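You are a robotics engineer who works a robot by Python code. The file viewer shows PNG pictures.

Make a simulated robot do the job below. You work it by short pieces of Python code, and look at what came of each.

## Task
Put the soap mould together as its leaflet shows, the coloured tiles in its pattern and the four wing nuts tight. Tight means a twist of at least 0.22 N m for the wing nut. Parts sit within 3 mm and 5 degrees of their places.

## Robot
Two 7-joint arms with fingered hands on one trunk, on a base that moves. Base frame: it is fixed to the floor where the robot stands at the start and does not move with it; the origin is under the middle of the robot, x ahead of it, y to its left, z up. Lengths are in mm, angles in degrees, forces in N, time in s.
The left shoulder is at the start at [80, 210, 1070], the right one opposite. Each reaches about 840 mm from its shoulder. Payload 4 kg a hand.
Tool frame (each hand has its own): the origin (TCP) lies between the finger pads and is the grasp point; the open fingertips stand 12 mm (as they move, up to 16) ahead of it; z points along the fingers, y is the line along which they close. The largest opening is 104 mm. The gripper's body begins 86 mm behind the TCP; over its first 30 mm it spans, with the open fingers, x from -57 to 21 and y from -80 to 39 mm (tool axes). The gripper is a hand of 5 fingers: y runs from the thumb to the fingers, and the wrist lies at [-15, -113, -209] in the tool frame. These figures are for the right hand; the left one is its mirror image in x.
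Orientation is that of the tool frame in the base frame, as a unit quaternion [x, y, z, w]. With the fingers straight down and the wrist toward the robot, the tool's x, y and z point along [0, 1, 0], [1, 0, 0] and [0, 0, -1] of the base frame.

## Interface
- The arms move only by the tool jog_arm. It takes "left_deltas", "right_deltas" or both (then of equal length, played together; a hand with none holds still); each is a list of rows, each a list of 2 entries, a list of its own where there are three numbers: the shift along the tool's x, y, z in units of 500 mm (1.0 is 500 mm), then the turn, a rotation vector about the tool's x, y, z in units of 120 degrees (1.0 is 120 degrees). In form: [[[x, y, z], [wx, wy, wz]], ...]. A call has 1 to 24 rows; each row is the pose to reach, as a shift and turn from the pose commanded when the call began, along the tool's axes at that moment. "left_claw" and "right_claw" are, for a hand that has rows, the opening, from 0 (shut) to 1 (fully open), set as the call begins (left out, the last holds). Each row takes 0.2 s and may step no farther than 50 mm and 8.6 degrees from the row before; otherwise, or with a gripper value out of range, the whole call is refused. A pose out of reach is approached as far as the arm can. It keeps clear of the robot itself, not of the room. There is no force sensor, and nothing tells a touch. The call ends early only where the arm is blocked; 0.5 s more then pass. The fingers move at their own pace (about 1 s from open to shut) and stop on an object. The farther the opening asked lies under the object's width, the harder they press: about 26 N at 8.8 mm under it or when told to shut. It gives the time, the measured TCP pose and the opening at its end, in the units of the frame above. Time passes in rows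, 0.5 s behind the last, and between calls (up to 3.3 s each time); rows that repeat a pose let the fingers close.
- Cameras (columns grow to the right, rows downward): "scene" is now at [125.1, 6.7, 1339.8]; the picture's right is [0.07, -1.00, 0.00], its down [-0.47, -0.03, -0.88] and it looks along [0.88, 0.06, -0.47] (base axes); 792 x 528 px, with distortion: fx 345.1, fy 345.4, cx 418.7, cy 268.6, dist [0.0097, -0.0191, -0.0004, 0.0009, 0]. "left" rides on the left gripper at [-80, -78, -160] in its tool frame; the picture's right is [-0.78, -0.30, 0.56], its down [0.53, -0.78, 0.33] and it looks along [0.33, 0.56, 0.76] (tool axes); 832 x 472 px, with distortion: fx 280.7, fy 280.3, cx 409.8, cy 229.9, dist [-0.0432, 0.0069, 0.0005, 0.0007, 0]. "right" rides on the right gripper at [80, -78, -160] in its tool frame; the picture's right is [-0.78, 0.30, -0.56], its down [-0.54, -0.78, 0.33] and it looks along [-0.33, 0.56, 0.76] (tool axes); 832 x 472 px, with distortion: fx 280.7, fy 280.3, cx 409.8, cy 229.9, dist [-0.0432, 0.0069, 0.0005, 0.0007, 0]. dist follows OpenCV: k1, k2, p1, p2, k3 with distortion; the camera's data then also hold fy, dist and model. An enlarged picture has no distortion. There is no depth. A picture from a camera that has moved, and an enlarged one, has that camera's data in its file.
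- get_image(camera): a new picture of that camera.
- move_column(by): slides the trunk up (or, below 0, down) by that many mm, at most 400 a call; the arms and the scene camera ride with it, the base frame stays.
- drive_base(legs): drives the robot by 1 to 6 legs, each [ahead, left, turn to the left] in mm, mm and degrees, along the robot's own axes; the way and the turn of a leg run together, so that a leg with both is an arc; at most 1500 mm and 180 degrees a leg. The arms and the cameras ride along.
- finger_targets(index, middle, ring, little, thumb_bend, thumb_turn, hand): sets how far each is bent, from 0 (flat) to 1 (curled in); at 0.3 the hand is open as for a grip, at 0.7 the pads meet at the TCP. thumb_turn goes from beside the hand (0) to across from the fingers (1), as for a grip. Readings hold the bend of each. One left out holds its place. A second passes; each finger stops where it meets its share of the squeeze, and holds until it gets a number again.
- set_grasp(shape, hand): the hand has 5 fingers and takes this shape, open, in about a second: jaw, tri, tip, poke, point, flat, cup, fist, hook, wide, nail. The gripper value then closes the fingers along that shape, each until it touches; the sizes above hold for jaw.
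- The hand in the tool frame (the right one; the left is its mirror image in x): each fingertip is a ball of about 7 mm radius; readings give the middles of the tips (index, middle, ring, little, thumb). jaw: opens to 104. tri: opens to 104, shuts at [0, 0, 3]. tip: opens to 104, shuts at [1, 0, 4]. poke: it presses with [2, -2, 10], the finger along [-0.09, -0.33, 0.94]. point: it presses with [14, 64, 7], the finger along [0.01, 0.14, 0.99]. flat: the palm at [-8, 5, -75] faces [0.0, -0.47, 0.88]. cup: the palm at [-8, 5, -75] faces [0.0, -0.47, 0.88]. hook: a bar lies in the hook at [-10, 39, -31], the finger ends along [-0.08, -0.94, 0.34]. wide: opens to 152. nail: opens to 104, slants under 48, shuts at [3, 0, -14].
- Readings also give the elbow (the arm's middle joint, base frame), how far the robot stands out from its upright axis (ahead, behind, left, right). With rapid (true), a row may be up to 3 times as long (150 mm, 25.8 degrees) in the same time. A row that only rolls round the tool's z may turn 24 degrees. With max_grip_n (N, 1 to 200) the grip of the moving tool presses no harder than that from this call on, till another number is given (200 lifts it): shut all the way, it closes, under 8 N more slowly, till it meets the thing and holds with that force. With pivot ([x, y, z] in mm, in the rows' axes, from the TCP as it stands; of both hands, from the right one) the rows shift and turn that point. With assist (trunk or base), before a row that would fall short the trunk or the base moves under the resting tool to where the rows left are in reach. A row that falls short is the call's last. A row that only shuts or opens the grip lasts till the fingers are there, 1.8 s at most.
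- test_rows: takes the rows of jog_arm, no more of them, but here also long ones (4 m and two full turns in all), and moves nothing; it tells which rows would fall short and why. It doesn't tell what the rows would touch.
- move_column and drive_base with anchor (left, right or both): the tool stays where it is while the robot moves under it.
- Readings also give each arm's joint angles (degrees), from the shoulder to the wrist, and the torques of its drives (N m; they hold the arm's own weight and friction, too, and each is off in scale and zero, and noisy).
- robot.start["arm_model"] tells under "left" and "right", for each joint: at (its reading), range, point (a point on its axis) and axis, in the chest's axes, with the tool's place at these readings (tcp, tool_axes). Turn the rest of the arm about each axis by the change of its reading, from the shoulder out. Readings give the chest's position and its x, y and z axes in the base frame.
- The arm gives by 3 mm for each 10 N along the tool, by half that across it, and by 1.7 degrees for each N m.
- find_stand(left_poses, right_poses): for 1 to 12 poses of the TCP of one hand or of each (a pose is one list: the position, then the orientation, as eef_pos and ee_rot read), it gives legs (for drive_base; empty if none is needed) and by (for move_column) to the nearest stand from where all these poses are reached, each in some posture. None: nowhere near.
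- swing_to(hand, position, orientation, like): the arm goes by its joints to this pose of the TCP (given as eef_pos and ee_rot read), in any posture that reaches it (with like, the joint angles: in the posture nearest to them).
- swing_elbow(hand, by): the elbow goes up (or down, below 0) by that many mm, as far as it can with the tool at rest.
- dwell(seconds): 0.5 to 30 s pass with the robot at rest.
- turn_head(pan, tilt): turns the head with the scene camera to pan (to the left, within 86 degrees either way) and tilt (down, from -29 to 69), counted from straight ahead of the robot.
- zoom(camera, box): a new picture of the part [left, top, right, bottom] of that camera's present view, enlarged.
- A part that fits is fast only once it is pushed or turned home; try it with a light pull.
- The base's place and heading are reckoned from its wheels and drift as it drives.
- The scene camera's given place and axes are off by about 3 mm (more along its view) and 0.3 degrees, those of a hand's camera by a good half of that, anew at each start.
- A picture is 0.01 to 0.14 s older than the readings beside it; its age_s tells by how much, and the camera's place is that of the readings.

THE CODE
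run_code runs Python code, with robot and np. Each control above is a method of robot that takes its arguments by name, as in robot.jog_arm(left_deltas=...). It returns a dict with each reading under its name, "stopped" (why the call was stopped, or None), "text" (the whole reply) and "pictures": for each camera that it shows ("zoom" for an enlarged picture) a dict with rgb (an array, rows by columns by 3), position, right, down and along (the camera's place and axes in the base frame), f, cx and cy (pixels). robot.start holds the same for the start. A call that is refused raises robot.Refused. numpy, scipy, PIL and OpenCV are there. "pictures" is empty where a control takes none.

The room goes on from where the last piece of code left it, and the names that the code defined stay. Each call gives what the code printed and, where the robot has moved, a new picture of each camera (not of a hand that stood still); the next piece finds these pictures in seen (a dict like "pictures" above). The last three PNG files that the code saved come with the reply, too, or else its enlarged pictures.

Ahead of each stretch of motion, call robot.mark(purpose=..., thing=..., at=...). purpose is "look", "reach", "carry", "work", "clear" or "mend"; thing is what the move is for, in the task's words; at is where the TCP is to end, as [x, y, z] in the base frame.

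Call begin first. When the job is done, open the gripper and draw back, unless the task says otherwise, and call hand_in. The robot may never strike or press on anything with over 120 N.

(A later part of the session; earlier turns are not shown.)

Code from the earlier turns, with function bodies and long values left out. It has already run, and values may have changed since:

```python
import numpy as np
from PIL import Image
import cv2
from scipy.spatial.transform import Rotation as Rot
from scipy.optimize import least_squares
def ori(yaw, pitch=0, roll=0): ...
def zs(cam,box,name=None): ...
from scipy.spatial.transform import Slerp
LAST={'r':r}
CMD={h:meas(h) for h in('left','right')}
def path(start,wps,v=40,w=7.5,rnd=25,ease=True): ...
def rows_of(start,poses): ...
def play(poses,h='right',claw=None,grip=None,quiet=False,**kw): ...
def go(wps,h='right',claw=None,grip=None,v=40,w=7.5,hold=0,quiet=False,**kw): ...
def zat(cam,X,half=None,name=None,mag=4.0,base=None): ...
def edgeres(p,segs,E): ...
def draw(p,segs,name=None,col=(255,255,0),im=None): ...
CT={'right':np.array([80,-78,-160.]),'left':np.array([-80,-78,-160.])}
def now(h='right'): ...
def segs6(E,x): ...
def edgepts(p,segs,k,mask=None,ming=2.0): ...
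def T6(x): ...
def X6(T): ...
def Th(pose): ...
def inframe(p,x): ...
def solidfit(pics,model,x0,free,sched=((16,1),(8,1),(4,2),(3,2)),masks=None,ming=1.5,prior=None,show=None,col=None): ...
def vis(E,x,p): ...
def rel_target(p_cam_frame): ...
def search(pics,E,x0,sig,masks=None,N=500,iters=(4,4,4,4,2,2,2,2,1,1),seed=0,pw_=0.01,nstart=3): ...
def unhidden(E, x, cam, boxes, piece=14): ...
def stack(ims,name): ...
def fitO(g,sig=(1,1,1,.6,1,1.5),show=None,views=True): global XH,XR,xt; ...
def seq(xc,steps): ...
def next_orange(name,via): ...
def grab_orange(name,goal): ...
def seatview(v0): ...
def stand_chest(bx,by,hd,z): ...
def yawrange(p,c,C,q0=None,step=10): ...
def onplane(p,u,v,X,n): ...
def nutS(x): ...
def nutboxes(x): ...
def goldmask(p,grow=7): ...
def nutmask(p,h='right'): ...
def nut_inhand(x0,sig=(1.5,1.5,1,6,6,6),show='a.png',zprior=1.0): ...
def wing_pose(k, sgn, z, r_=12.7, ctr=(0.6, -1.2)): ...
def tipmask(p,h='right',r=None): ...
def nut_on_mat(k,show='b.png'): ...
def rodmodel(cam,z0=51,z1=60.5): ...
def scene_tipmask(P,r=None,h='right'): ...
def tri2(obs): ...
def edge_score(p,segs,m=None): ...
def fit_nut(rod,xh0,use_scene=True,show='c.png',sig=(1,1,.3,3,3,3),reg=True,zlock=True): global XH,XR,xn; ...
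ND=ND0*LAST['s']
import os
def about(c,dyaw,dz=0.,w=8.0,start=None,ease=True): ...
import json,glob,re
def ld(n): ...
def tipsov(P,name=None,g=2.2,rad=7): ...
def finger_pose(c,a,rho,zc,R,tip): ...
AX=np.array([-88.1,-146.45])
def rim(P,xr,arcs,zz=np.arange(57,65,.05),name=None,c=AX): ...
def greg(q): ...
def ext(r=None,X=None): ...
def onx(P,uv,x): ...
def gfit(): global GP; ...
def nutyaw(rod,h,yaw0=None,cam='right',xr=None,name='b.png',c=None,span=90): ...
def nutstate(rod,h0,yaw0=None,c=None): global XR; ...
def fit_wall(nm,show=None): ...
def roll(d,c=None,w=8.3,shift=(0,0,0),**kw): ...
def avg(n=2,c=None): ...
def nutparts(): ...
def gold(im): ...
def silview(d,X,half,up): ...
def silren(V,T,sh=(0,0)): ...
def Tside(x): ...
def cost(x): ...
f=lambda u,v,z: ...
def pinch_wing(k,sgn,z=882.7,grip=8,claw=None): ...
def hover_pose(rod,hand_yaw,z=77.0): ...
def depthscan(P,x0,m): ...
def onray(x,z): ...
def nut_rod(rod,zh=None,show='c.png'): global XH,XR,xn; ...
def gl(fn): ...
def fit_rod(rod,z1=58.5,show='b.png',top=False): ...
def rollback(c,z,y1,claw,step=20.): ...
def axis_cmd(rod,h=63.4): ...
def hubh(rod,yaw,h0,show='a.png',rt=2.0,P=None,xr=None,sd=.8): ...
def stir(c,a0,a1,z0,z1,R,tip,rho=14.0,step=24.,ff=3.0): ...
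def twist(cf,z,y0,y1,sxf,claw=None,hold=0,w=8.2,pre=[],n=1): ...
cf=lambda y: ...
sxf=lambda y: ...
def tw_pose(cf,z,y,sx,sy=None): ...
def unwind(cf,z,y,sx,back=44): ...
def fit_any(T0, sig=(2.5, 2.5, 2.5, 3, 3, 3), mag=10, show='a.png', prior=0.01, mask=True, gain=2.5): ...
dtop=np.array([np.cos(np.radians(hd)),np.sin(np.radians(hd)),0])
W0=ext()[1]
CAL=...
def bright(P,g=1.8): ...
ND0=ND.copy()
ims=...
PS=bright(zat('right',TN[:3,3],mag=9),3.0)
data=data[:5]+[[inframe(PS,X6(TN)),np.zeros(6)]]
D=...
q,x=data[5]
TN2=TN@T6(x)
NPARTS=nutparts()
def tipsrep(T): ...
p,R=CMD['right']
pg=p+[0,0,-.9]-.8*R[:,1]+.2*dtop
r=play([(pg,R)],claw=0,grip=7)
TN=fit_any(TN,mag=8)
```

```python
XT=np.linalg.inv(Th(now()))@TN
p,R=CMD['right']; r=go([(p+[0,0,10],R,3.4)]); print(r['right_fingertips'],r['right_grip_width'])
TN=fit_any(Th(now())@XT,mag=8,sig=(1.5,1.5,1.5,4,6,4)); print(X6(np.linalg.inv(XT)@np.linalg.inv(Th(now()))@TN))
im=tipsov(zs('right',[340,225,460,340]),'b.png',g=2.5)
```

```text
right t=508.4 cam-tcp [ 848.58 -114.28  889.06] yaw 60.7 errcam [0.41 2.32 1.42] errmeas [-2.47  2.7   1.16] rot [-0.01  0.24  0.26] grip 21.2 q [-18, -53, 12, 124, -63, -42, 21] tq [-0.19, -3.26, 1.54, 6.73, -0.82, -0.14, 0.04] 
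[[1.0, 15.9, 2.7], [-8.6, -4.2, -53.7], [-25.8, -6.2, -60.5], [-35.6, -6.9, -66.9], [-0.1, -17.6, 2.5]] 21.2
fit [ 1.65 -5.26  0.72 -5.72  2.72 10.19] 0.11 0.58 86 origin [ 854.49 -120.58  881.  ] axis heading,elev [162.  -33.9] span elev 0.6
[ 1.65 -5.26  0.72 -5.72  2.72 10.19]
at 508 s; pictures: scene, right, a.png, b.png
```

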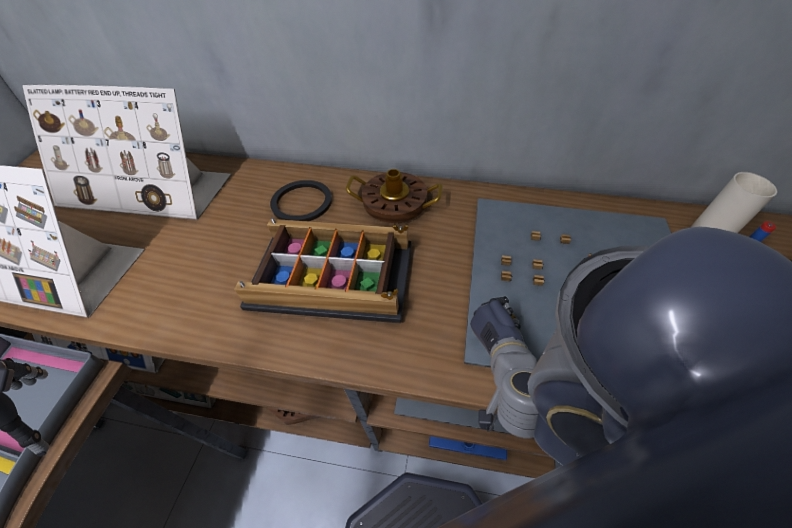

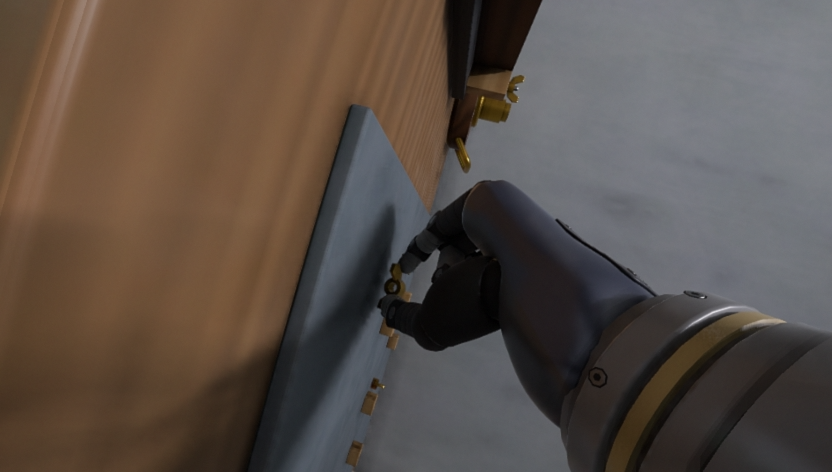

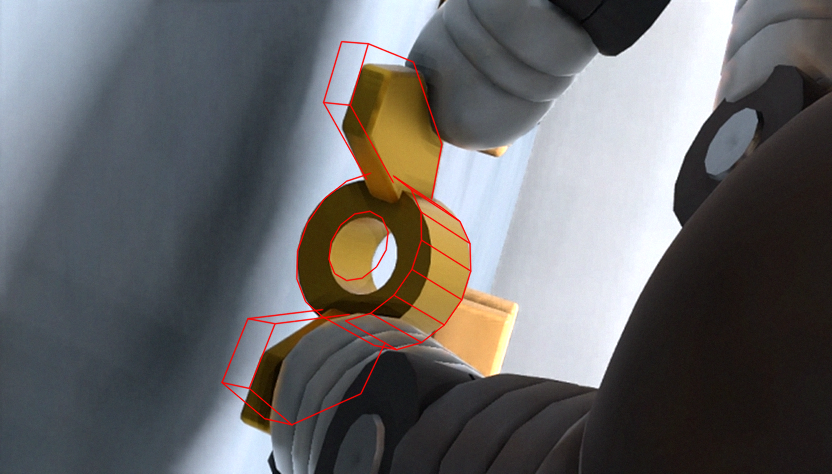

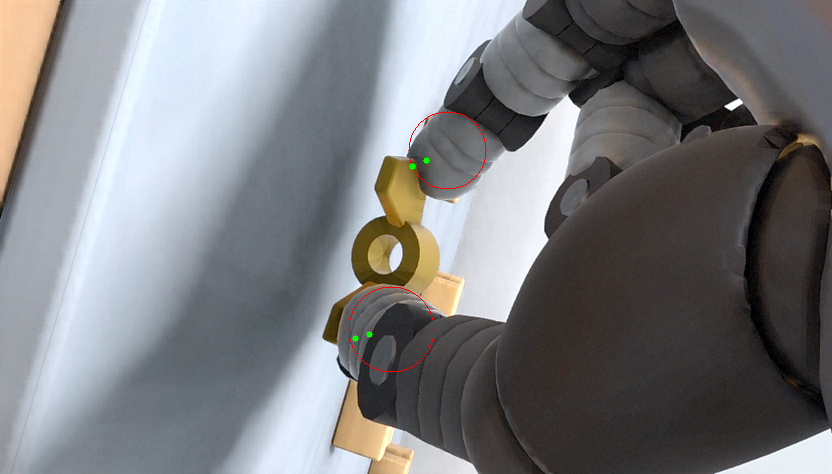

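```python
P=zs('right',[350,240,450,330]); Image.fromarray(bright(P,3)['rgb']).save('b.png')
best=None
for hd_,el in((170,-25),(180,-15),(175,-5),(185,-25)):
    T0=Tside([854,-121,879,hd_,el,0]); T=fit_any(T0,mag=8,sig=(3,3,3,8,8,8),show=f'tmp{hd_}.png',mask=True)
    print([(Q@T[:3,:3].T+T[:3,3])[:,2].min().round(1) for Q in NPARTS])
ims=[np.array(Image.open(f'tmp{h}.png'))[:,150:650] for h in(170,180,175,185)]
Image.fromarray(np.vstack([np.hstack(ims[:2]),np.hstack(ims[2:])])).save('a.png')
for h in(170,180,175,185): os.remove(f'tmp{h}.png')
```

```text
fit [ 0.17  1.49 -2.88 -3.66 -4.13  4.12] 0.23 0.41 98 origin [ 855.93 -121.51  881.57] axis heading,elev [174.7 -21.1] span elev -1.6
[np.float64(875.3), np.float64(876.4), np.float64(877.2)]
fit [ 0.51  1.97 -2.55 -0.27  6.11 -4.98] 0.23 0.38 97 origin [ 855.95 -121.51  881.56] axis heading,elev [174.7 -21. ] span elev -1.5
[np.float64(875.3), np.float64(876.4), np.float64(877.2)]
fit [ 0.34  2.39 -2.16 -1.61 16.04  0.12] 0.22 0.39 96 origin [ 855.91 -121.51  881.57] axis heading,elev [174.7 -21. ] span elev -1.6
[np.float64(875.3), np.float64(876.4), np.float64(877.2)]
fit [ 0.68  1.56 -2.74  2.61 -4.01 -9.41] 0.24 0.41 97 origin [ 855.88 -121.52  881.57] axis heading,elev [174.8 -21.1] span elev -1.6
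[np.float64(875.3), np.float64(876.4), np.float64(877.3)]
at 508 s; pictures: b.png, a.png
```

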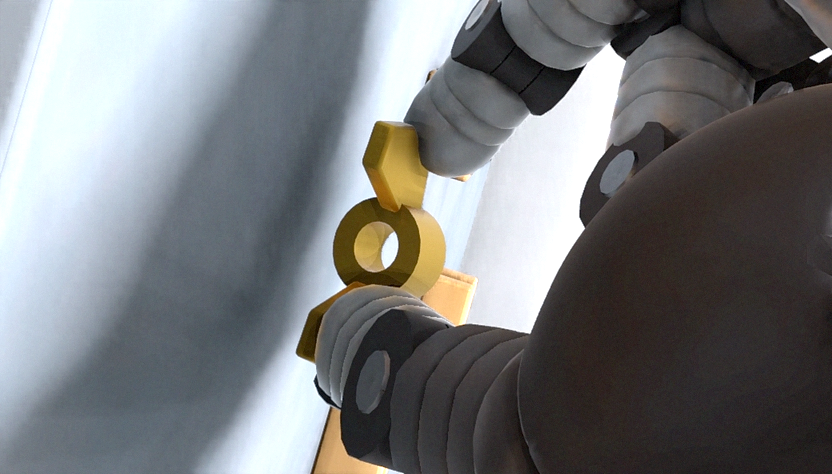

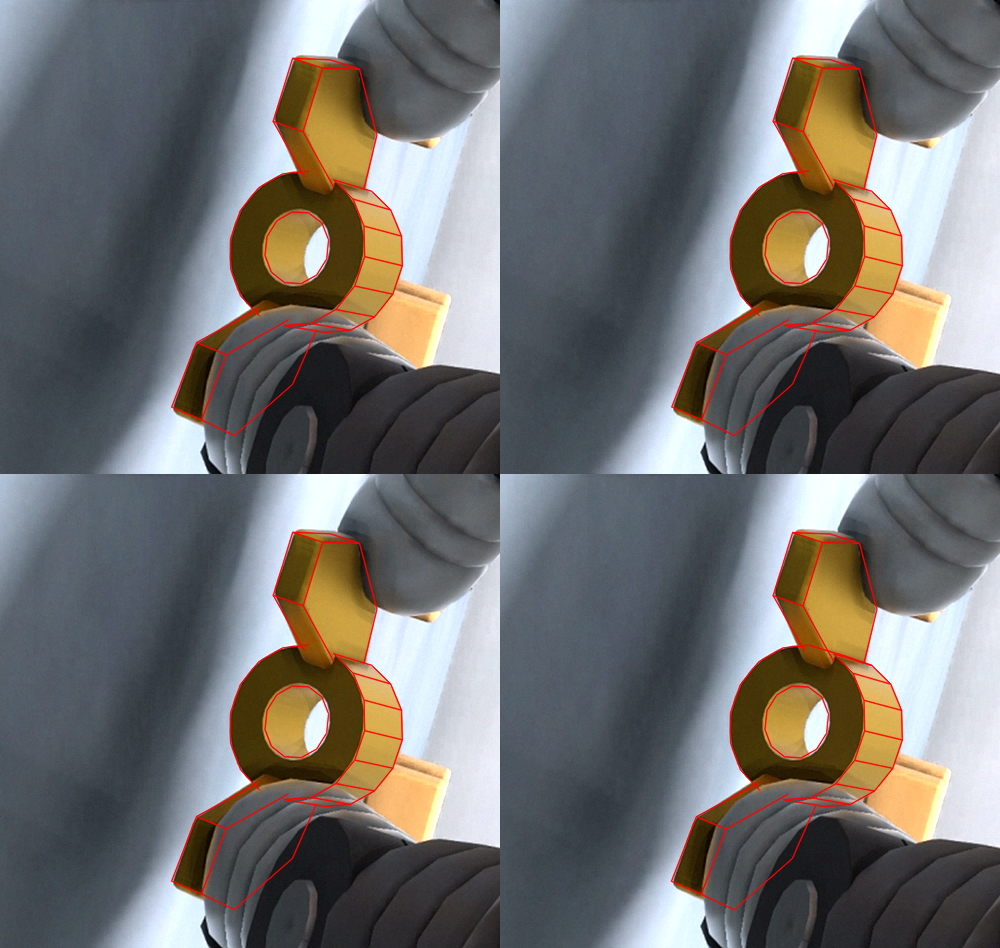

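```python
TN=T; r=robot.dwell(seconds=0.5); LAST['r']=r; print(r['time'],r['right_fingertips'],r['right_grip_width'])
P=zs('right',[350,240,450,330]); Image.fromarray(bright(P,3)['rgb']).save('b.png')
P=zat('scene',TN[:3,3],mag=14); Image.fromarray(bright(P,1.8)['rgb']).save('c.png')
```

```text
508.9 [[1.8, 13.7, 3.5], [-8.6, -4.2, -53.7], [-25.8, -6.2, -60.5], [-35.6, -6.9, -66.9], [0.8, -15.2, 1.8]] 20.8
at 509 s; pictures: scene, right, b.png, c.png
```

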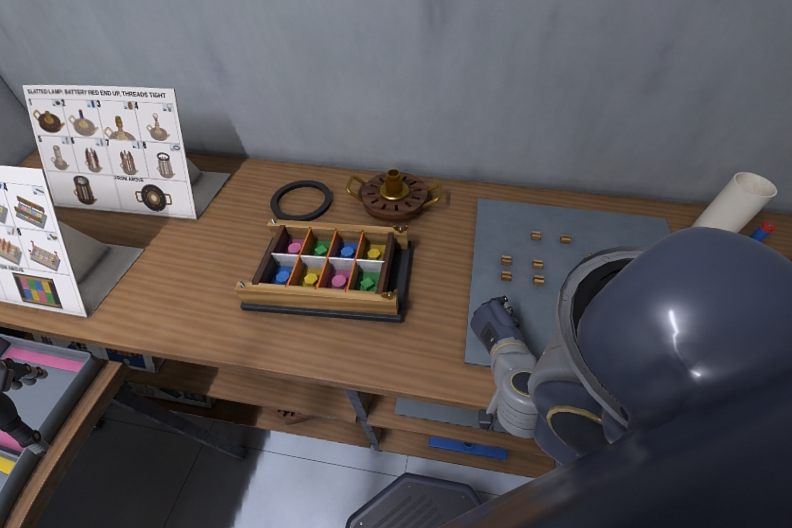

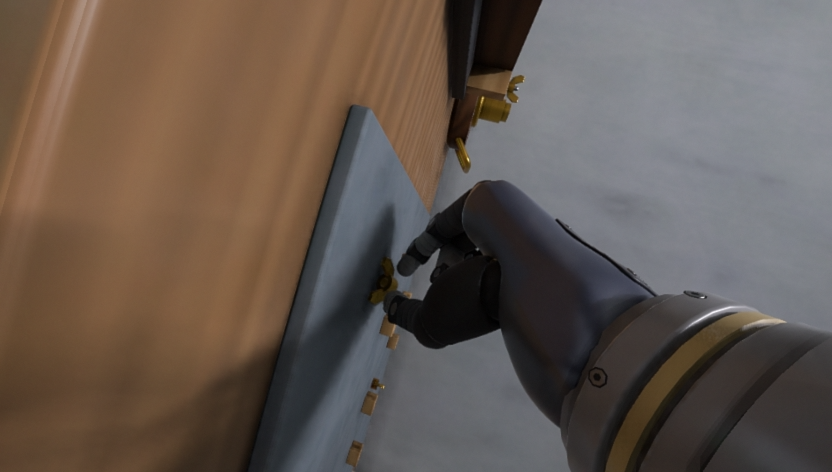

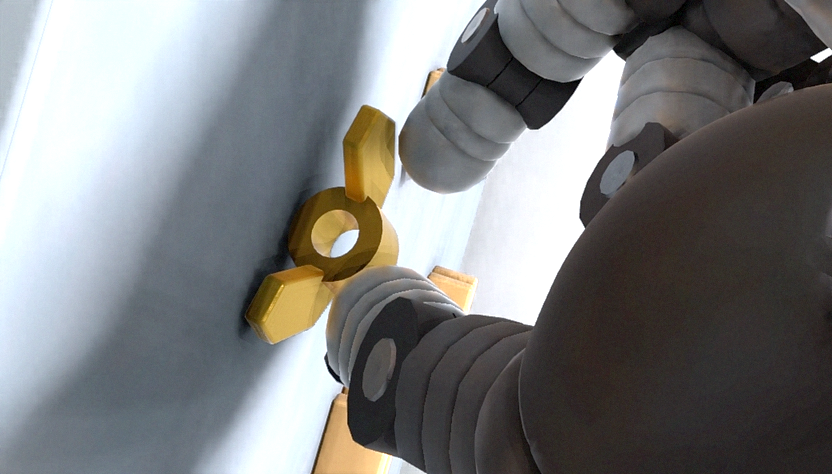

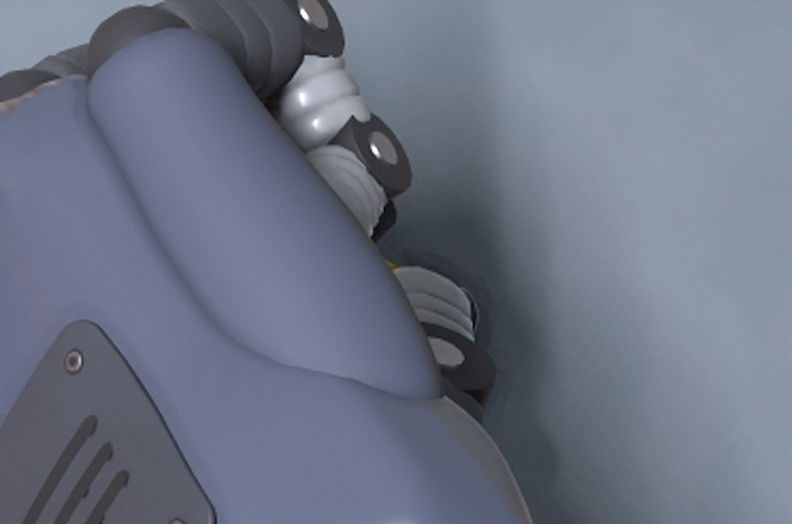

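```python
res_=[]
for hd_,el,sp in((170,-5,20),(175,-10,15),(165,0,20),(170,-15,-15)):
    T0=Tside([855,-119,877,hd_,el,sp]); T=fit_any(T0,mag=8,sig=(3,3,3,8,8,8),show=f'tmp{len(res_)}.png',mask=True); res_.append(T)
    print([(Q@T[:3,:3].T+T[:3,3])[:,2].min().round(1) for Q in NPARTS])
ims=[np.array(Image.open(f'tmp{h}.png'))[:,150:650] for h in range(4)]
Image.fromarray(np.vstack([np.hstack(ims[:2]),np.hstack(ims[2:])])).save('a.png')
for h in range(4): os.remove(f'tmp{h}.png')
p,R=now(); print([ (p+R@np.array(LAST['r']['right_fingertips'][i])).round(1) for i in(0,4)])
```

```text
fit [  0.1   -1.88   1.24 -17.12  23.16  -8.95] 0.2 0.36 101 origin [ 853.8  -119.54  875.17] axis heading,elev [161.9 -28.5] span elev 2.1
[np.float64(869.2), np.float64(870.0), np.float64(868.9)]
fit [  0.21  -1.69   1.5  -10.35  17.84 -13.7 ] 0.22 0.37 99 origin [ 853.75 -119.53  875.19] axis heading,elev [161.8 -28.6] span elev 2.1
[np.float64(869.3), np.float64(870.0), np.float64(868.9)]
fit [  0.18  -1.98   1.14 -17.89  28.44  -4.38] 0.18 0.35 96 origin [ 853.67 -119.52  875.2 ] axis heading,elev [161.8 -28.6] span elev 2.1
[np.float64(869.3), np.float64(870.0), np.float64(868.9)]
fit [ 1.12 -1.28  1.44 19.4  13.04 -8.44] 0.21 0.43 101 origin [ 853.89 -119.57  875.15] axis heading,elev [161.8 -28.5] span elev 2.0
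[np.float64(869.2), np.float64(870.0), np.float64(868.9)]
[array([ 857. , -103.3,  885.5]), array([ 842.1, -128. ,  887.4])]
at 510 s; pictures: a.png
```

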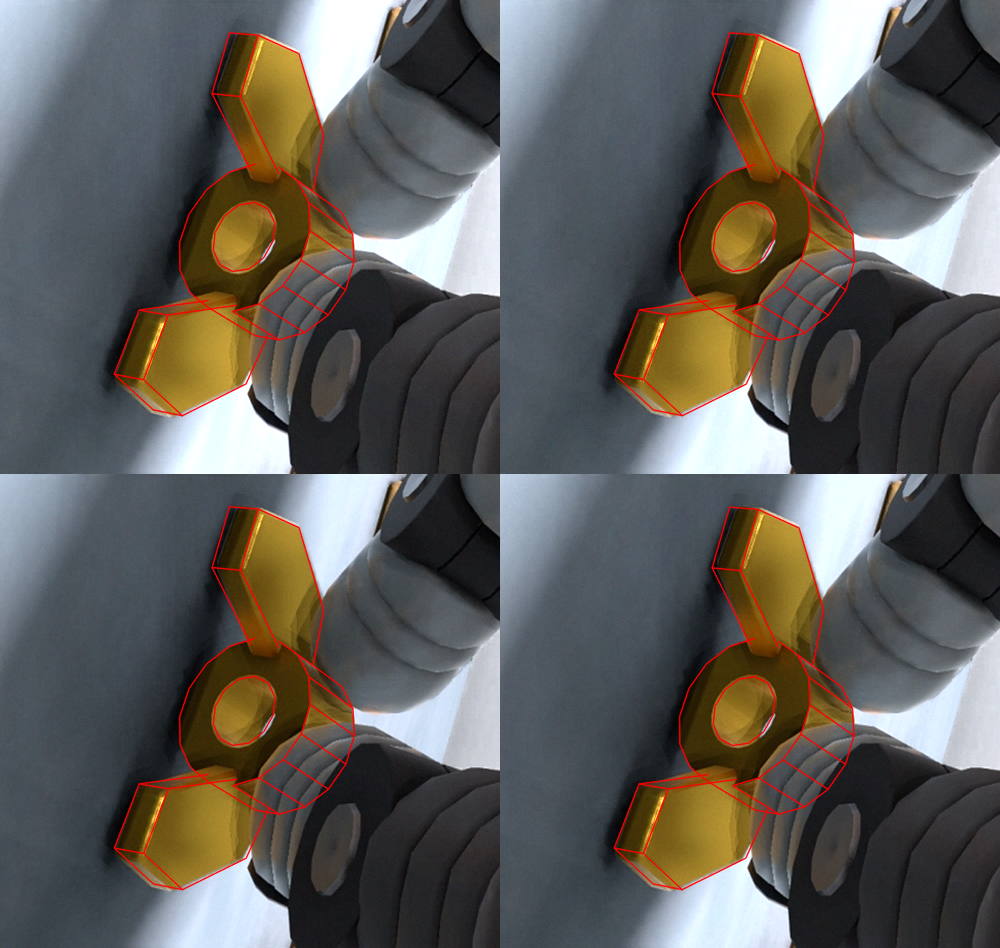

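```python
TN=res_[0]
fs=sorted(glob.glob('pics/*_zoom.json'),key=lambda s:int(re.match(r'pics/(\d+)',s).group(1))); c2=[]
for fn in fs:
    n=int(re.match(r'pics/(\d+)',fn).group(1))
    if 1640<n<1900:
        d=json.load(open(fn))
        if d['position'][2]<1300 and d['f']>1000: c2.append((n,round(d['f']),np.round(d['position']).tolist()))
print(c2)
sel=[c[0] for c in c2][-40:]
ims=[cv2.putText(cv2.resize(bright(ld(n),2.2)['rgb'],(277,157)),str(n),(4,16),0,.5,(255,0,0),1) for n in sel]
while len(ims)%5: ims.append(ims[0]*0)
Image.fromarray(np.vstack([np.hstack(ims[i:i+5]) for i in range(0,len(ims),5)])).save('a.png')
```

```text
[(1641, 1449, [944.0, -276.0, 1098.0]), (1642, 1459, [944.0, -276.0, 1098.0]), (1682, 2631, [944.0, -276.0, 1098.0]), (1684, 2658, [944.0, -276.0, 1098.0]), (1686, 2752, [944.0, -276.0, 1098.0]), (1688, 2778, [944.0, -276.0, 1098.0]), (1689, 1449, [944.0, -276.0, 1098.0]), (1690, 1459, [944.0, -276.0, 1098.0]), (1699, 1440, [939.0, -261.0, 1148.0]), (1700, 1460, [939.0, -261.0, 1148.0]), (1702, 2653, [939.0, -261.0, 1148.0]), (1704, 2685, [939.0, -261.0, 1148.0]), (1706, 2752, [939.0, -261.0, 1148.0]), (1708, 2772, [939.0, -261.0, 1148.0]), (1716, 1440, [841.0, 129.0, 1132.0]), (1717, 1460, [841.0, 129.0, 1132.0]), (1722, 3500, [841.0, 129.0, 1132.0]), (1724, 3611, [841.0, 129.0, 1132.0]), (1733, 1440, [841.0, 125.0, 1126.0]), (1734, 1460, [841.0, 125.0, 1126.0]), (1739, 3505, [841.0, 125.0, 1126.0]), (1741, 3611, [841.0, 125.0, 1126.0]), (1750, 1440, [840.0, 127.0, 1121.0]), (1751, 1460, [840.0, 127.0, 1121.0]), (1761, 1440, [840.0, 126.0, 1097.0]), (1762, 1460, [840.0, 126.0, 1097.0]), (1767, 3514, [840.0, 126.0, 1097.0]), (1769, 3630, [840.0, 126.0, 1097.0]), (1773, 2805, [840.0, 125.0, 1077.0]), (1774, 2904, [840.0, 125.0, 1077.0]), (1784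, 1010, [909.0, -169.0, 1050.0]), (1790, 2796, [909.0, -169.0, 1050.0]), (1792, 2796, [909.0, -169.0, 1050.0]), (1794, 2793, [909.0, -169.0, 1050.0]), (1795, 1256, [909.0, -169.0, 1050.0]), (1800, 1256, [910.0, -171.0, 1025.0]), (1803, 1256, [910.0, -172.0, 1024.0]), (1805, 1256, [910.0, -172.0, 1024.0]), (1808, 1256, [910.0, -171.0, 1039.0]), (1813, 1256, [773.0, -100.0, 1050.0]), (1815, 1801, [773.0, -100.0, 1050.0]), (1824, 1196, [1075.0, -117.0, 1064.0]), (1828, 2508, [1075.0, -117.0, 1064.0]), (1836, 1647, [1074.0, -120.0, 1042.0]), (1840, 1647, [1066.0, -116.0, 1068.0]), (1845, 1647, [785.0, -80.0, 1067.0]), (1850, 1647, [818.0, -4.0, 1112.0]), (1858, 1647, [818.0, -4.0, 1112.0]), (1864, 1089, [818.0, -4.0, 1112.0]), (1866, 1647, [818.0, -4.0, 1112.0]), (1871, 1647, [818.0, -4.0, 1112.0]), (1881, 1647, [820.0, 0.0, 1107.0]), (1892, 1647, [822.0, 1.0, 1101.0])]
at 510 s; pictures: a.png
```

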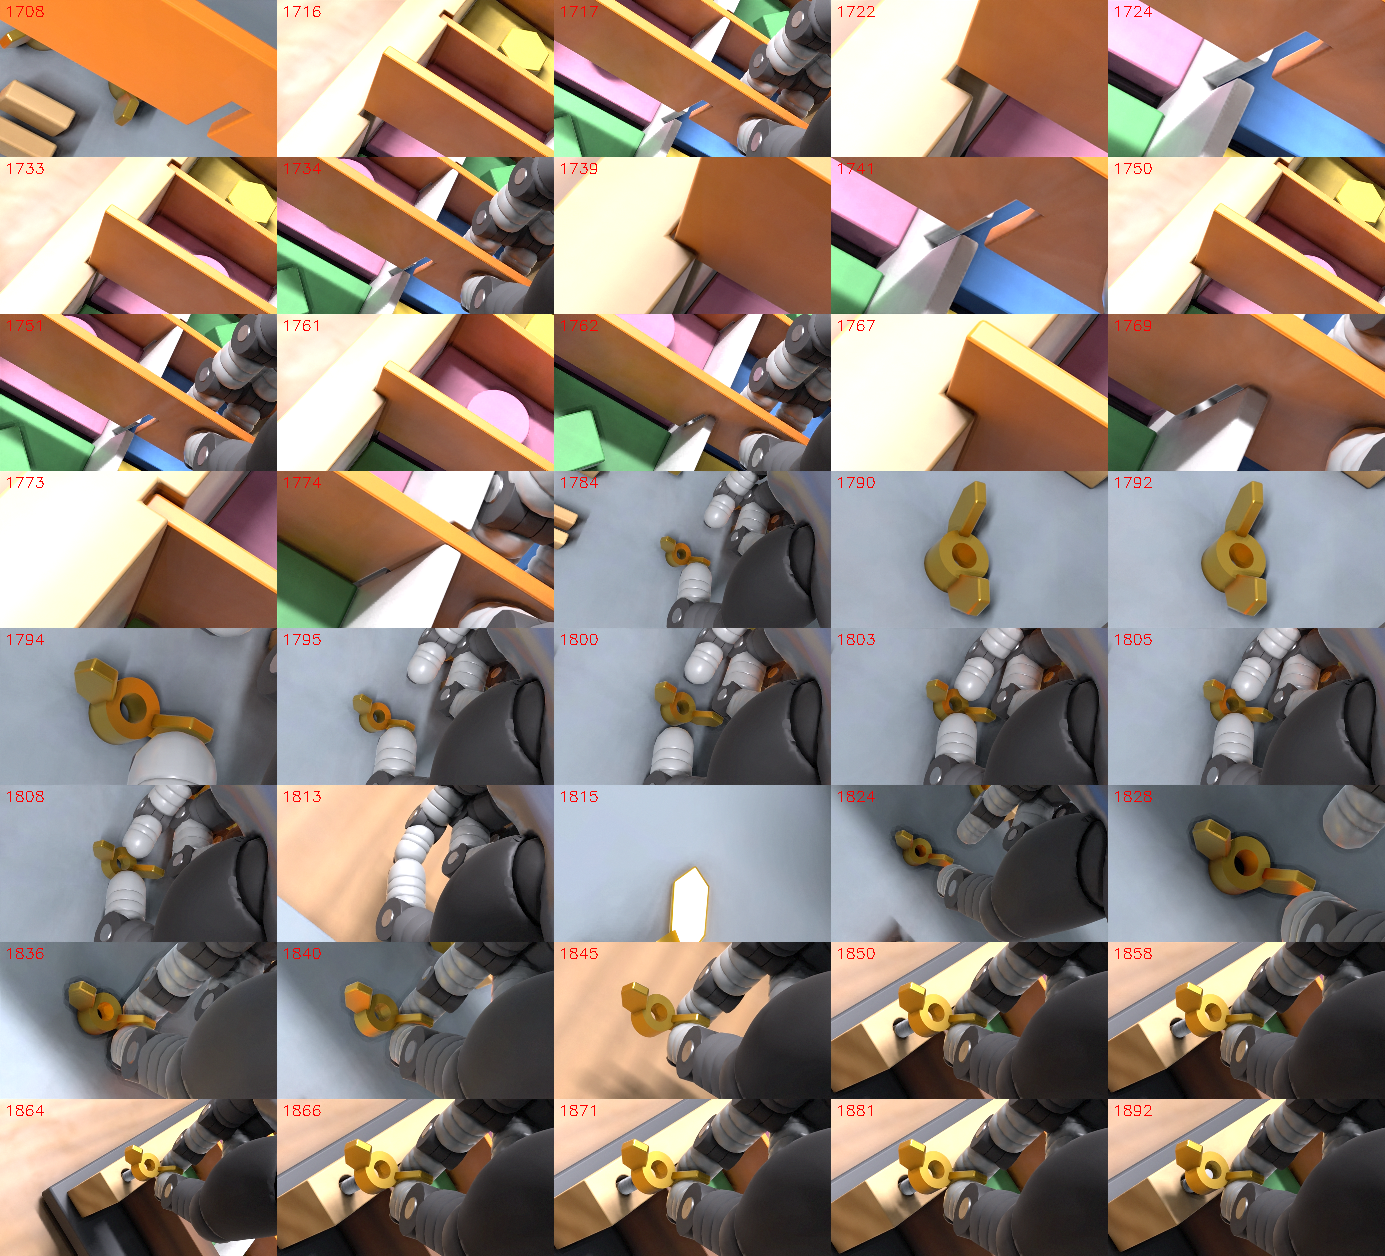

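```python
a=TN[:3,2]; hd=np.degrees(np.arctan2(a[1],a[0])); dtop=np.array([np.cos(np.radians(hd)),np.sin(np.radians(hd)),0])
hc=TN[:3,3]-3.95*a; Rq=ori(hd-180,0,30); MID=np.array([0.2,-0.4,3.4])
pq=rel_target(np.r_[hc[:2],869.7+9.2]+.5*dtop-Rq@MID); print(hd,hc,pq)
p,R=CMD['right']; sl_=Slerp([0,1],Rot.from_matrix([R,Rq]))
wps=[(p+[0,0,14],sl_(.06).as_matrix(),10),(pq+[0,0,40],sl_(.55).as_matrix()),(pq+[0,0,20],Rq,10)]
ps=path(CMD['right'],wps,40,8.3); print(len(ps),robot.test_rows(right_deltas=rows_of(CMD['right'],ps))['text'])
print([(pp+RR@CT['right']).round().tolist() for pp,RR in ps[::3]])
robot.mark(purpose='mend',thing='fallen wing nut',at=pq.round(1).tolist())
r=play(ps,claw=0.23); print(r['right_fingertips'],r['right_elbow']); W0=ext()[1]
TN=fit_any(TN,mag=9,sig=(2.5,2.5,2.5,3,3,3)); print([(Q@TN[:3,:3].T+TN[:3,3])[:,2].min().round(1) for Q in NPARTS])
P2=zat('scene',TN[:3,3],mag=12,name='b.png')
```

```text
161.94684164317238 [ 857.1  -120.61  877.05] [ 856.02 -124.75  880.42]
16 every row is in reach
right fingertips at the last pose, as now bent (base frame): [[863.0, -121.0, 898.0], [841.0, -151.0, 937.0], [831.0, -167.0, 936.0], [827.0, -179.0, 936.0], [846.0, -118.0, 898.0]]
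[[656.0, -93.0, 912.0], [669.0, -68.0, 958.0], [695.0, -56.0, 1006.0], [726.0, -61.0, 1048.0], [756.0, -83.0, 1070.0], [779.0, -111.0, 1079.0]]
right t=513.4 cam-tcp [ 853.58 -120.69  900.94] yaw -17.9 errcam [-2.44  4.06  0.52] errmeas [-2.52  2.65 -0.12] rot [0.16 0.27 0.15] grip 23.2 q [-4, -49, 40, 129, 22, -42, 54] tq [-0.73, -3.79, 2.43, 5.95, -0.22, 0.9, -0.04] 
[[-0.4, 19.1, 3.5], [-8.5, -3.3, -47.0], [-25.0, -8.1, -55.1], [-36.4, -8.0, -62.2], [-0.3, -19.9, 2.8]] [439.0, -324.8, 1070.2]
fit [-1.97 -5.17  6.03 -3.73  1.73 -2.39] 0.22 0.38 104 origin [ 851.7  -117.    867.68] axis heading,elev [159.1 -30.2] span elev -2.4
[np.float64(861.8), np.float64(861.1), np.float64(862.4)]
at 513 s; pictures: scene, right, a.png, b.png
```

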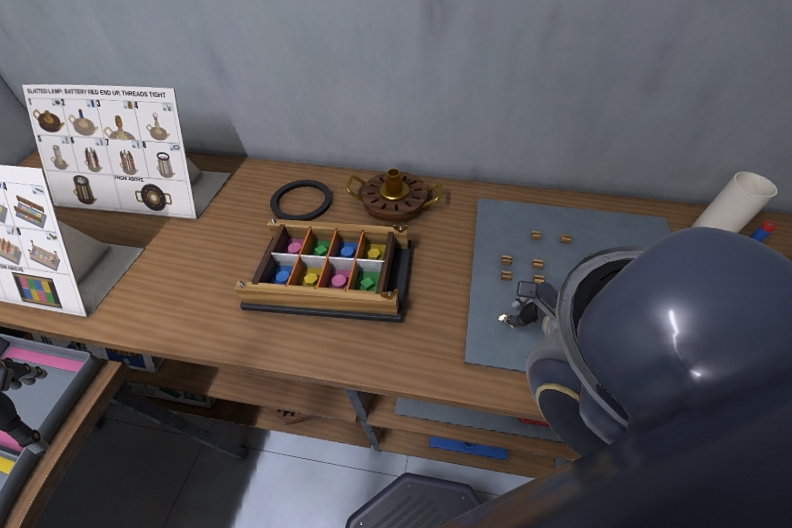

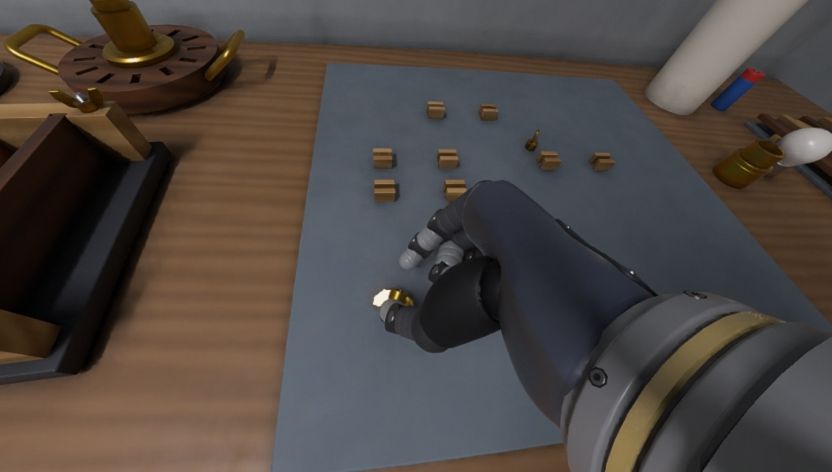

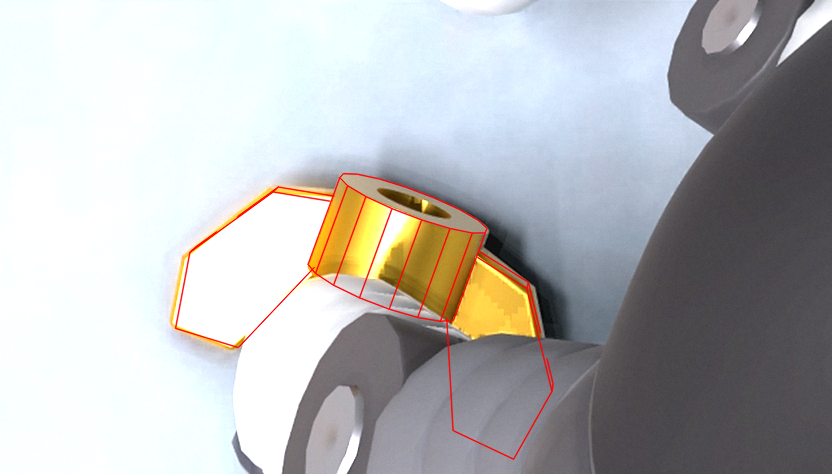

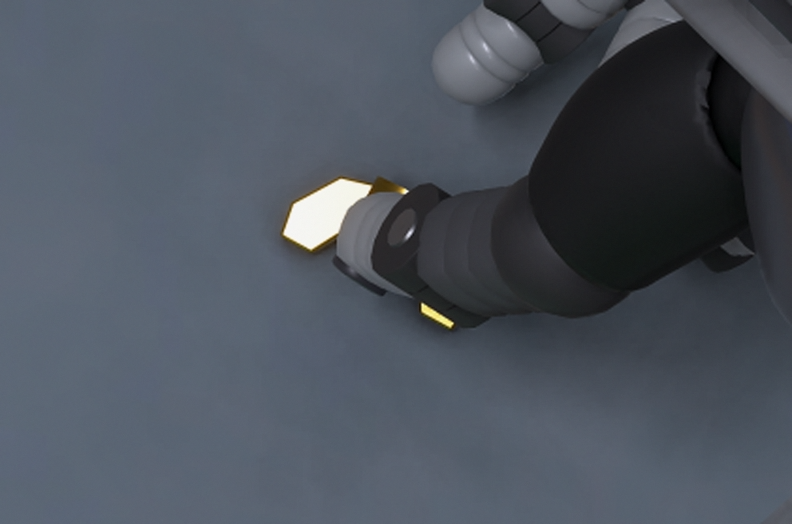

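```python
def fit_lying(x0,zmat,show='a.png'):
    P=zat('right',x0[:3],mag=9); m=tipmask(P); T0=Tside([*x0[:2],0,x0[3],-29.8,0]); T0[2,3]+=zmat-min((Q@T0[:3,:3].T+T0[:3,3])[:,2].min() for Q in NPARTS)
    E=unhidden(nutS(np.zeros(6)),np.zeros(6),inframe(P,X6(T0))['position'],nutboxes(np.zeros(6)),piece=2.5); B=T0.copy(); B[:3,3]=0
    E=[tuple(B[:3,:3]@v for v in e[:4])+tuple(e[4:]) for e in E]; x=np.r_[T0[:3,3],0,0,0]
    x,sc=search([P],E,x,(2.5,2.5,0,3,0,0),[m]); x,e,n=solidfit([P],lambda x:E,x,[0,1,3],sched=((6,2),(4,2),(3,2)),masks=[m])
    draw(P,segs6(E,x)[vis(E,x,P)>0],show,col=(255,0,0)); print(x,sc,e,n); return T6(x)@B
TN=fit_lying(np.array([849,-116.7,875.5,160]),869.3)
a=TN[:3,2]; hd=np.degrees(np.arctan2(a[1],a[0])); dtop=np.array([np.cos(np.radians(hd)),np.sin(np.radians(hd)),0]); hc=TN[:3,3]-3.95*a; print(hd,hc)
```

```text
[ 848.65 -116.9   875.19    0.13    0.      0.  ] 0.2 0.6 91
160.13336273668222 [ 851.87 -118.07  877.16]
at 513 s; pictures: a.png
```

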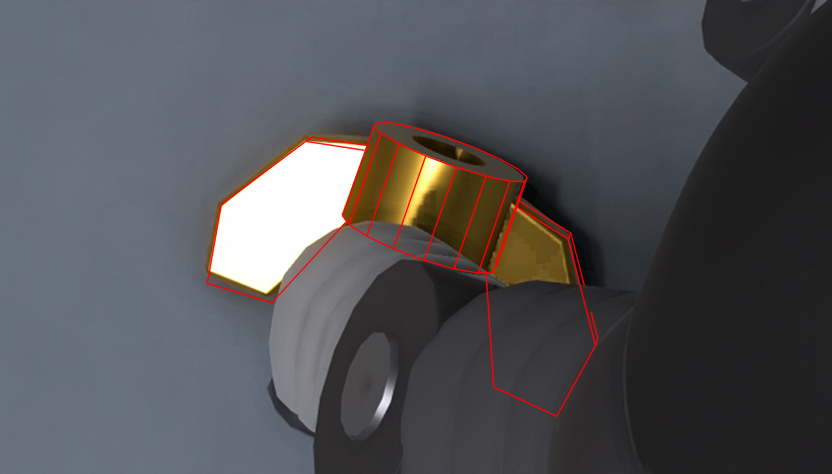

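```python
ND[6]=8.3; ND[8]=8.4; NPARTS=nutparts()
Rq=ori(hd-180,0,30); MID=np.array([-.2,-0.4,3.2])
pq=rel_target(np.r_[hc[:2],869.7+9.0]+.8*dtop-Rq@MID); print(pq,CMD['right'][0])
r=go([(pq+[0,0,12],Rq,7),(pq+[0,0,3],Rq,5),(pq,Rq,2)]); print(ext()[1]-W0,r['right_fingertips'])
TN=fit_lying(np.r_[TN[:3,3],hd],869.3); p,R=now(); hc=TN[:3,3]-3.95*TN[:3,2]; sp=np.cross([0,0,1],dtop)
for i in(0,4):
    X=p+R@np.array(r['right_fingertips'][i]); d=X-hc; print(i,'toward top',(d@dtop).round(1),'along span',(d@sp).round(1),'above mat',(X[2]-869.7).round(1))
P2=zat('scene',TN[:3,3],mag=14,name='b.png')
```

```text
[ 853.45 -123.33  881.05] [ 856.02 -124.75  900.42]
right t=514.8 cam-tcp [ 852.23 -120.57  882.56] yaw -19.7 errcam [-1.22  2.76  1.51] errmeas [-1.65  2.83  0.85] rot [-0.02 -0.09  0.15] grip 23.2 q [1, -47, 35, 126, 17, -39, 55] tq [-0.25, -3.47, 2.21, 6.01, -0.29, 0.63, -0.03] 
[-1.23 -0.71  0.16 -0.01  0.01 -0.08] [[-0.4, 19.1, 3.5], [-8.5, -3.3, -47.0], [-25.0, -8.1, -55.1], [-36.4, -8.0, -62.2], [-0.3, -19.9, 2.8]]
[ 849.51 -117.7   875.17   -0.94   -0.      0.  ] 0.39 0.46 167
0 toward top -19.2 along span 0.3 above mat 9.7
4 toward top 19.8 along span 0.6 above mat 10.3
at 515 s; pictures: scene, right, a.png, b.png
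```

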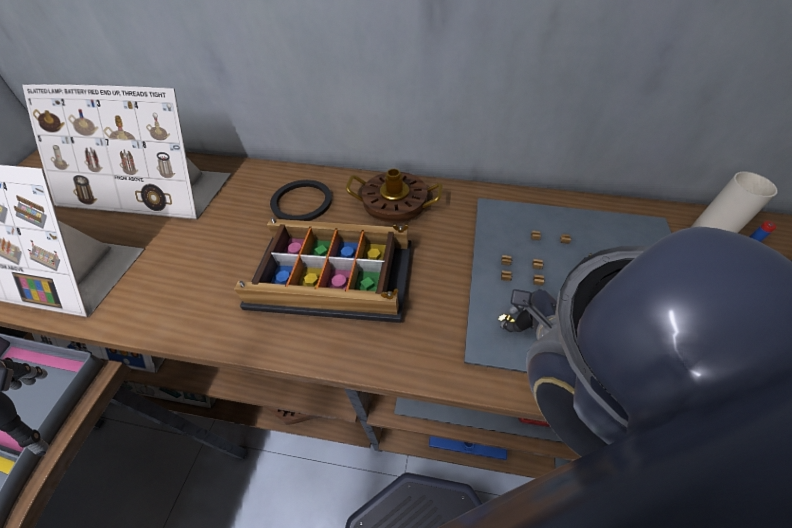

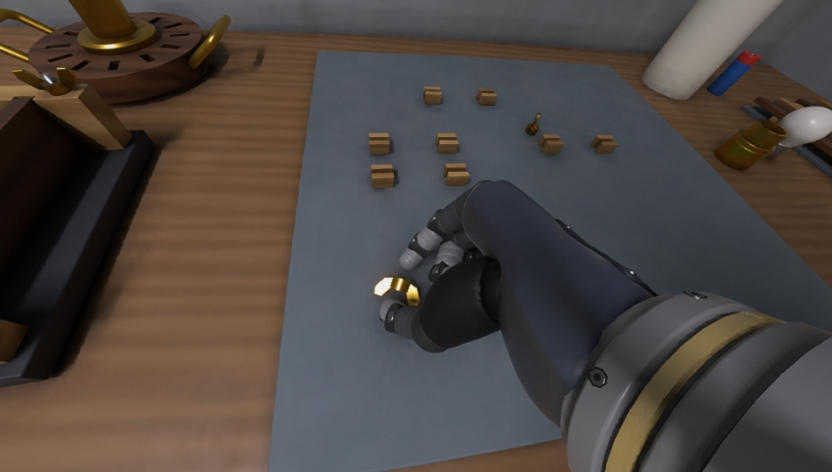

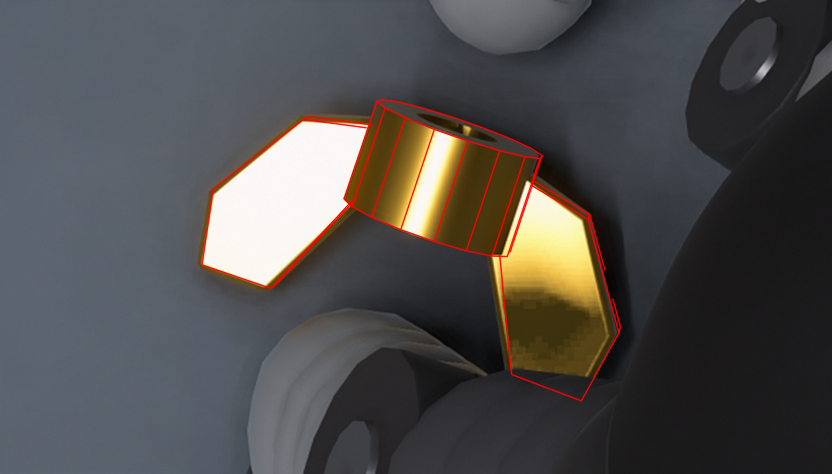

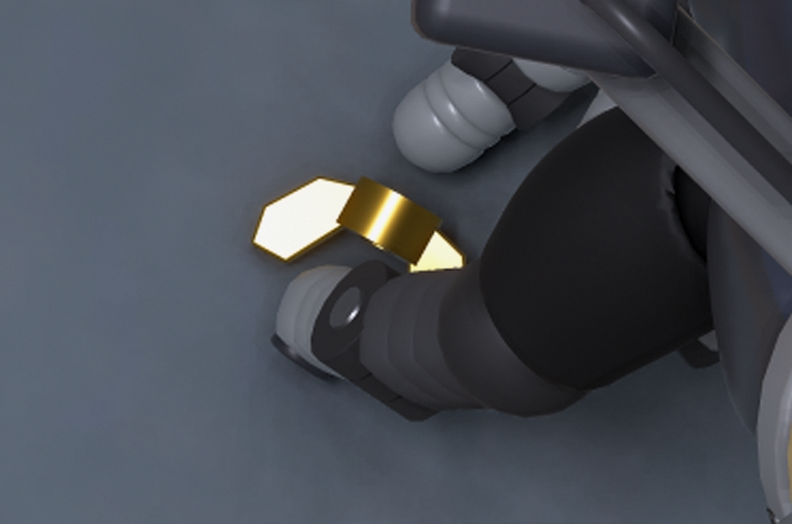

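```python
p,R=CMD['right']; pq=p+[0,0,-1.5]-.3*sp
r=play([(pq,R)]); print(ext()[1]-W0)
r=play([(pq,R)],claw=0,grip=8); print(ext()[1]-W0,r['right_fingertips'],r['right_grip_width'])
P=zs('right',[355,245,445,325],'a.png'); P2=zat('scene',TN[:3,3],mag=16,name='b.png')
```

```text
right t=515.0 cam-tcp [ 852.13 -120.7   882.4 ] yaw -19.7 errcam [-1.42  2.35  2.85] errmeas [-1.85  2.45  2.15] rot [ 0.01 -0.12  0.16] grip 23.5 q [1, -47, 35, 126, 17, -39, 55] tq [0.2, -3.84, 1.44, 5.14, -0.4, 0.58, -0.08] 
[ 0.2  -0.02 -2.58 -0.01 -0.02 -0.06]
right t=515.7 cam-tcp [ 850.97 -120.61  882.7 ] yaw -19.7 errcam [-2.58  2.43  3.15] errmeas [-3.55  3.25  0.65] rot [0.04 0.02 0.13] grip 4.3 q [1, -47, 35, 126, 16, -39, 56] tq [-0.25, -3.1, 1.91, 4.98, -0.43, 0.45, -0.08] 
[ 1.01 -0.06 -3.17 -0.02  0.01 -0.06] [[0.9, 9.4, 4.5], [-8.5, -3.3, -47.0], [-25.0, -8.1, -55.1], [-36.4, -8.0, -62.2], [0.9, -14.5, 4.5]] 4.3
at 516 s; pictures: scene, right, a.png, b.png
```

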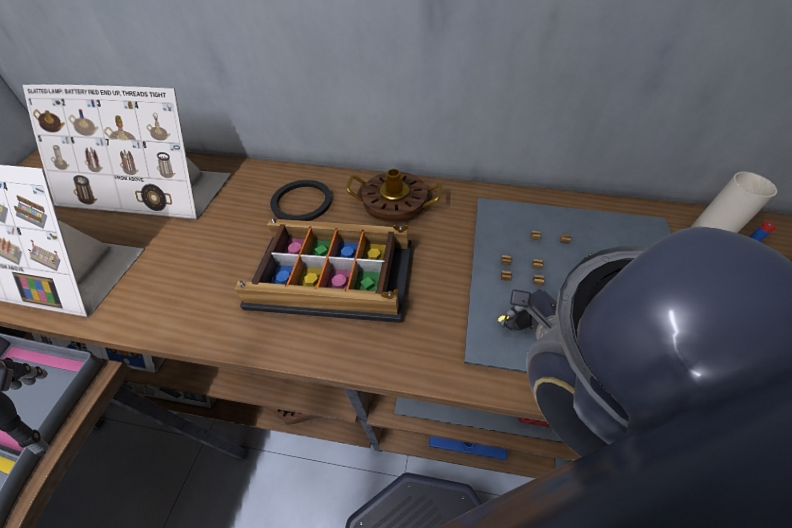

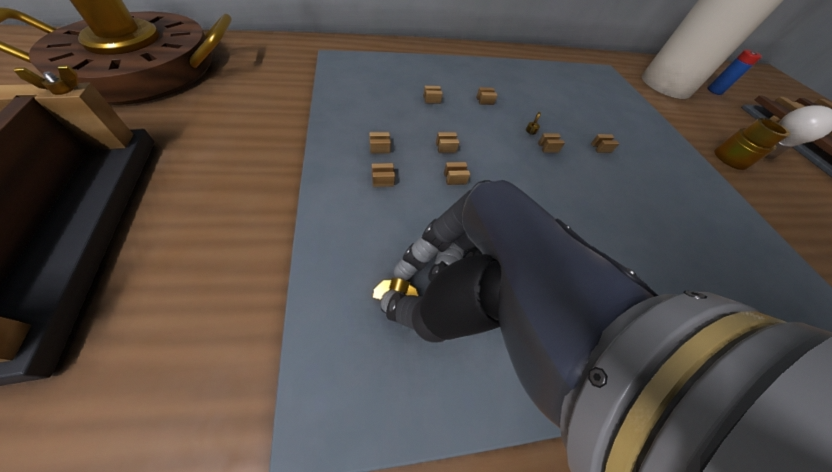

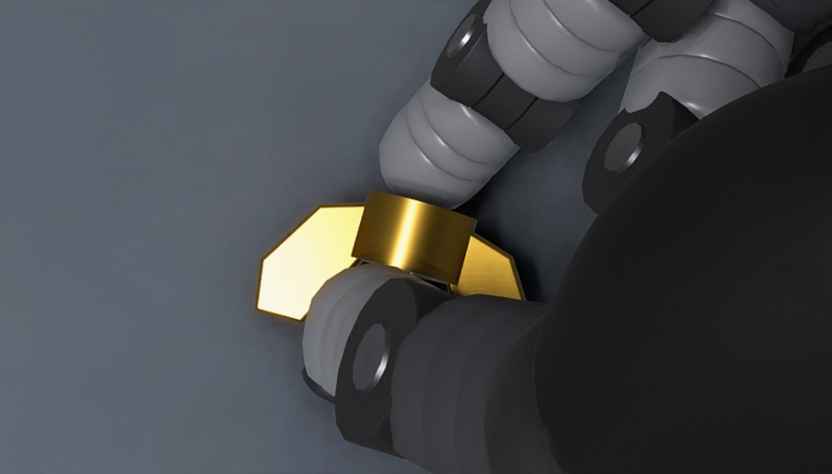

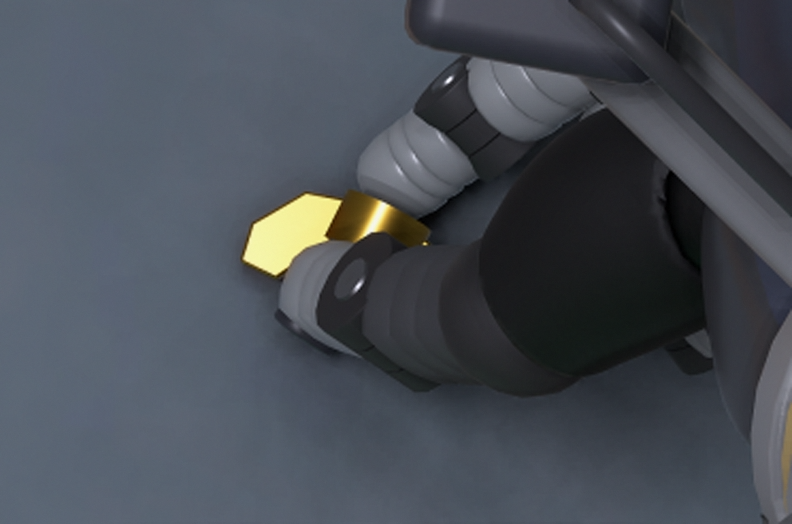

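```python
p,R=CMD['right']; r=go([(p+[0,0,16],R,5.4)]); print(ext()[1]-W0,r['right_fingertips'],r['right_grip_width'])
T0=Tside([849,-117.5,876+13.5,160,-12,0])
T=fit_any(T0,mag=9,sig=(2,2,1.5,6,8,6),gain=1.0,prior=.05)
P=zs('right',[355,245,445,325],'c.png'); P2=zat('scene',T[:3,3],mag=16,name='b.png')
```

```text
right t=517.1 cam-tcp [ 853.42 -121.28  896.54] yaw -19.8 errcam [-0.13  1.77  0.99] errmeas [-2.45  0.85  0.65] rot [ 0.1  -0.1   0.04] grip 1.8 q [0, -48, 37, 129, 18, -42, 55] tq [-0.39, -2.49, 2.18, 6.41, -0.26, 0.81, 0.01] 
[-0.52  0.08  0.63 -0.03  0.01 -0.09] [[2.4, 6.7, 3.5], [-9.0, -3.9, -53.9], [-25.5, -6.6, -61.4], [-35.5, -7.4, -67.2], [-0.1, -11.4, 2.9]] 1.8
fit [-0.38  4.54  0.1   4.25 -7.06  6.46] 0.13 0.35 75 origin [ 848.15 -116.79  893.92] axis heading,elev [165.9  -4.4] span elev 5.5
at 517 s; pictures: scene, right, a.png, c.png, b.png
```

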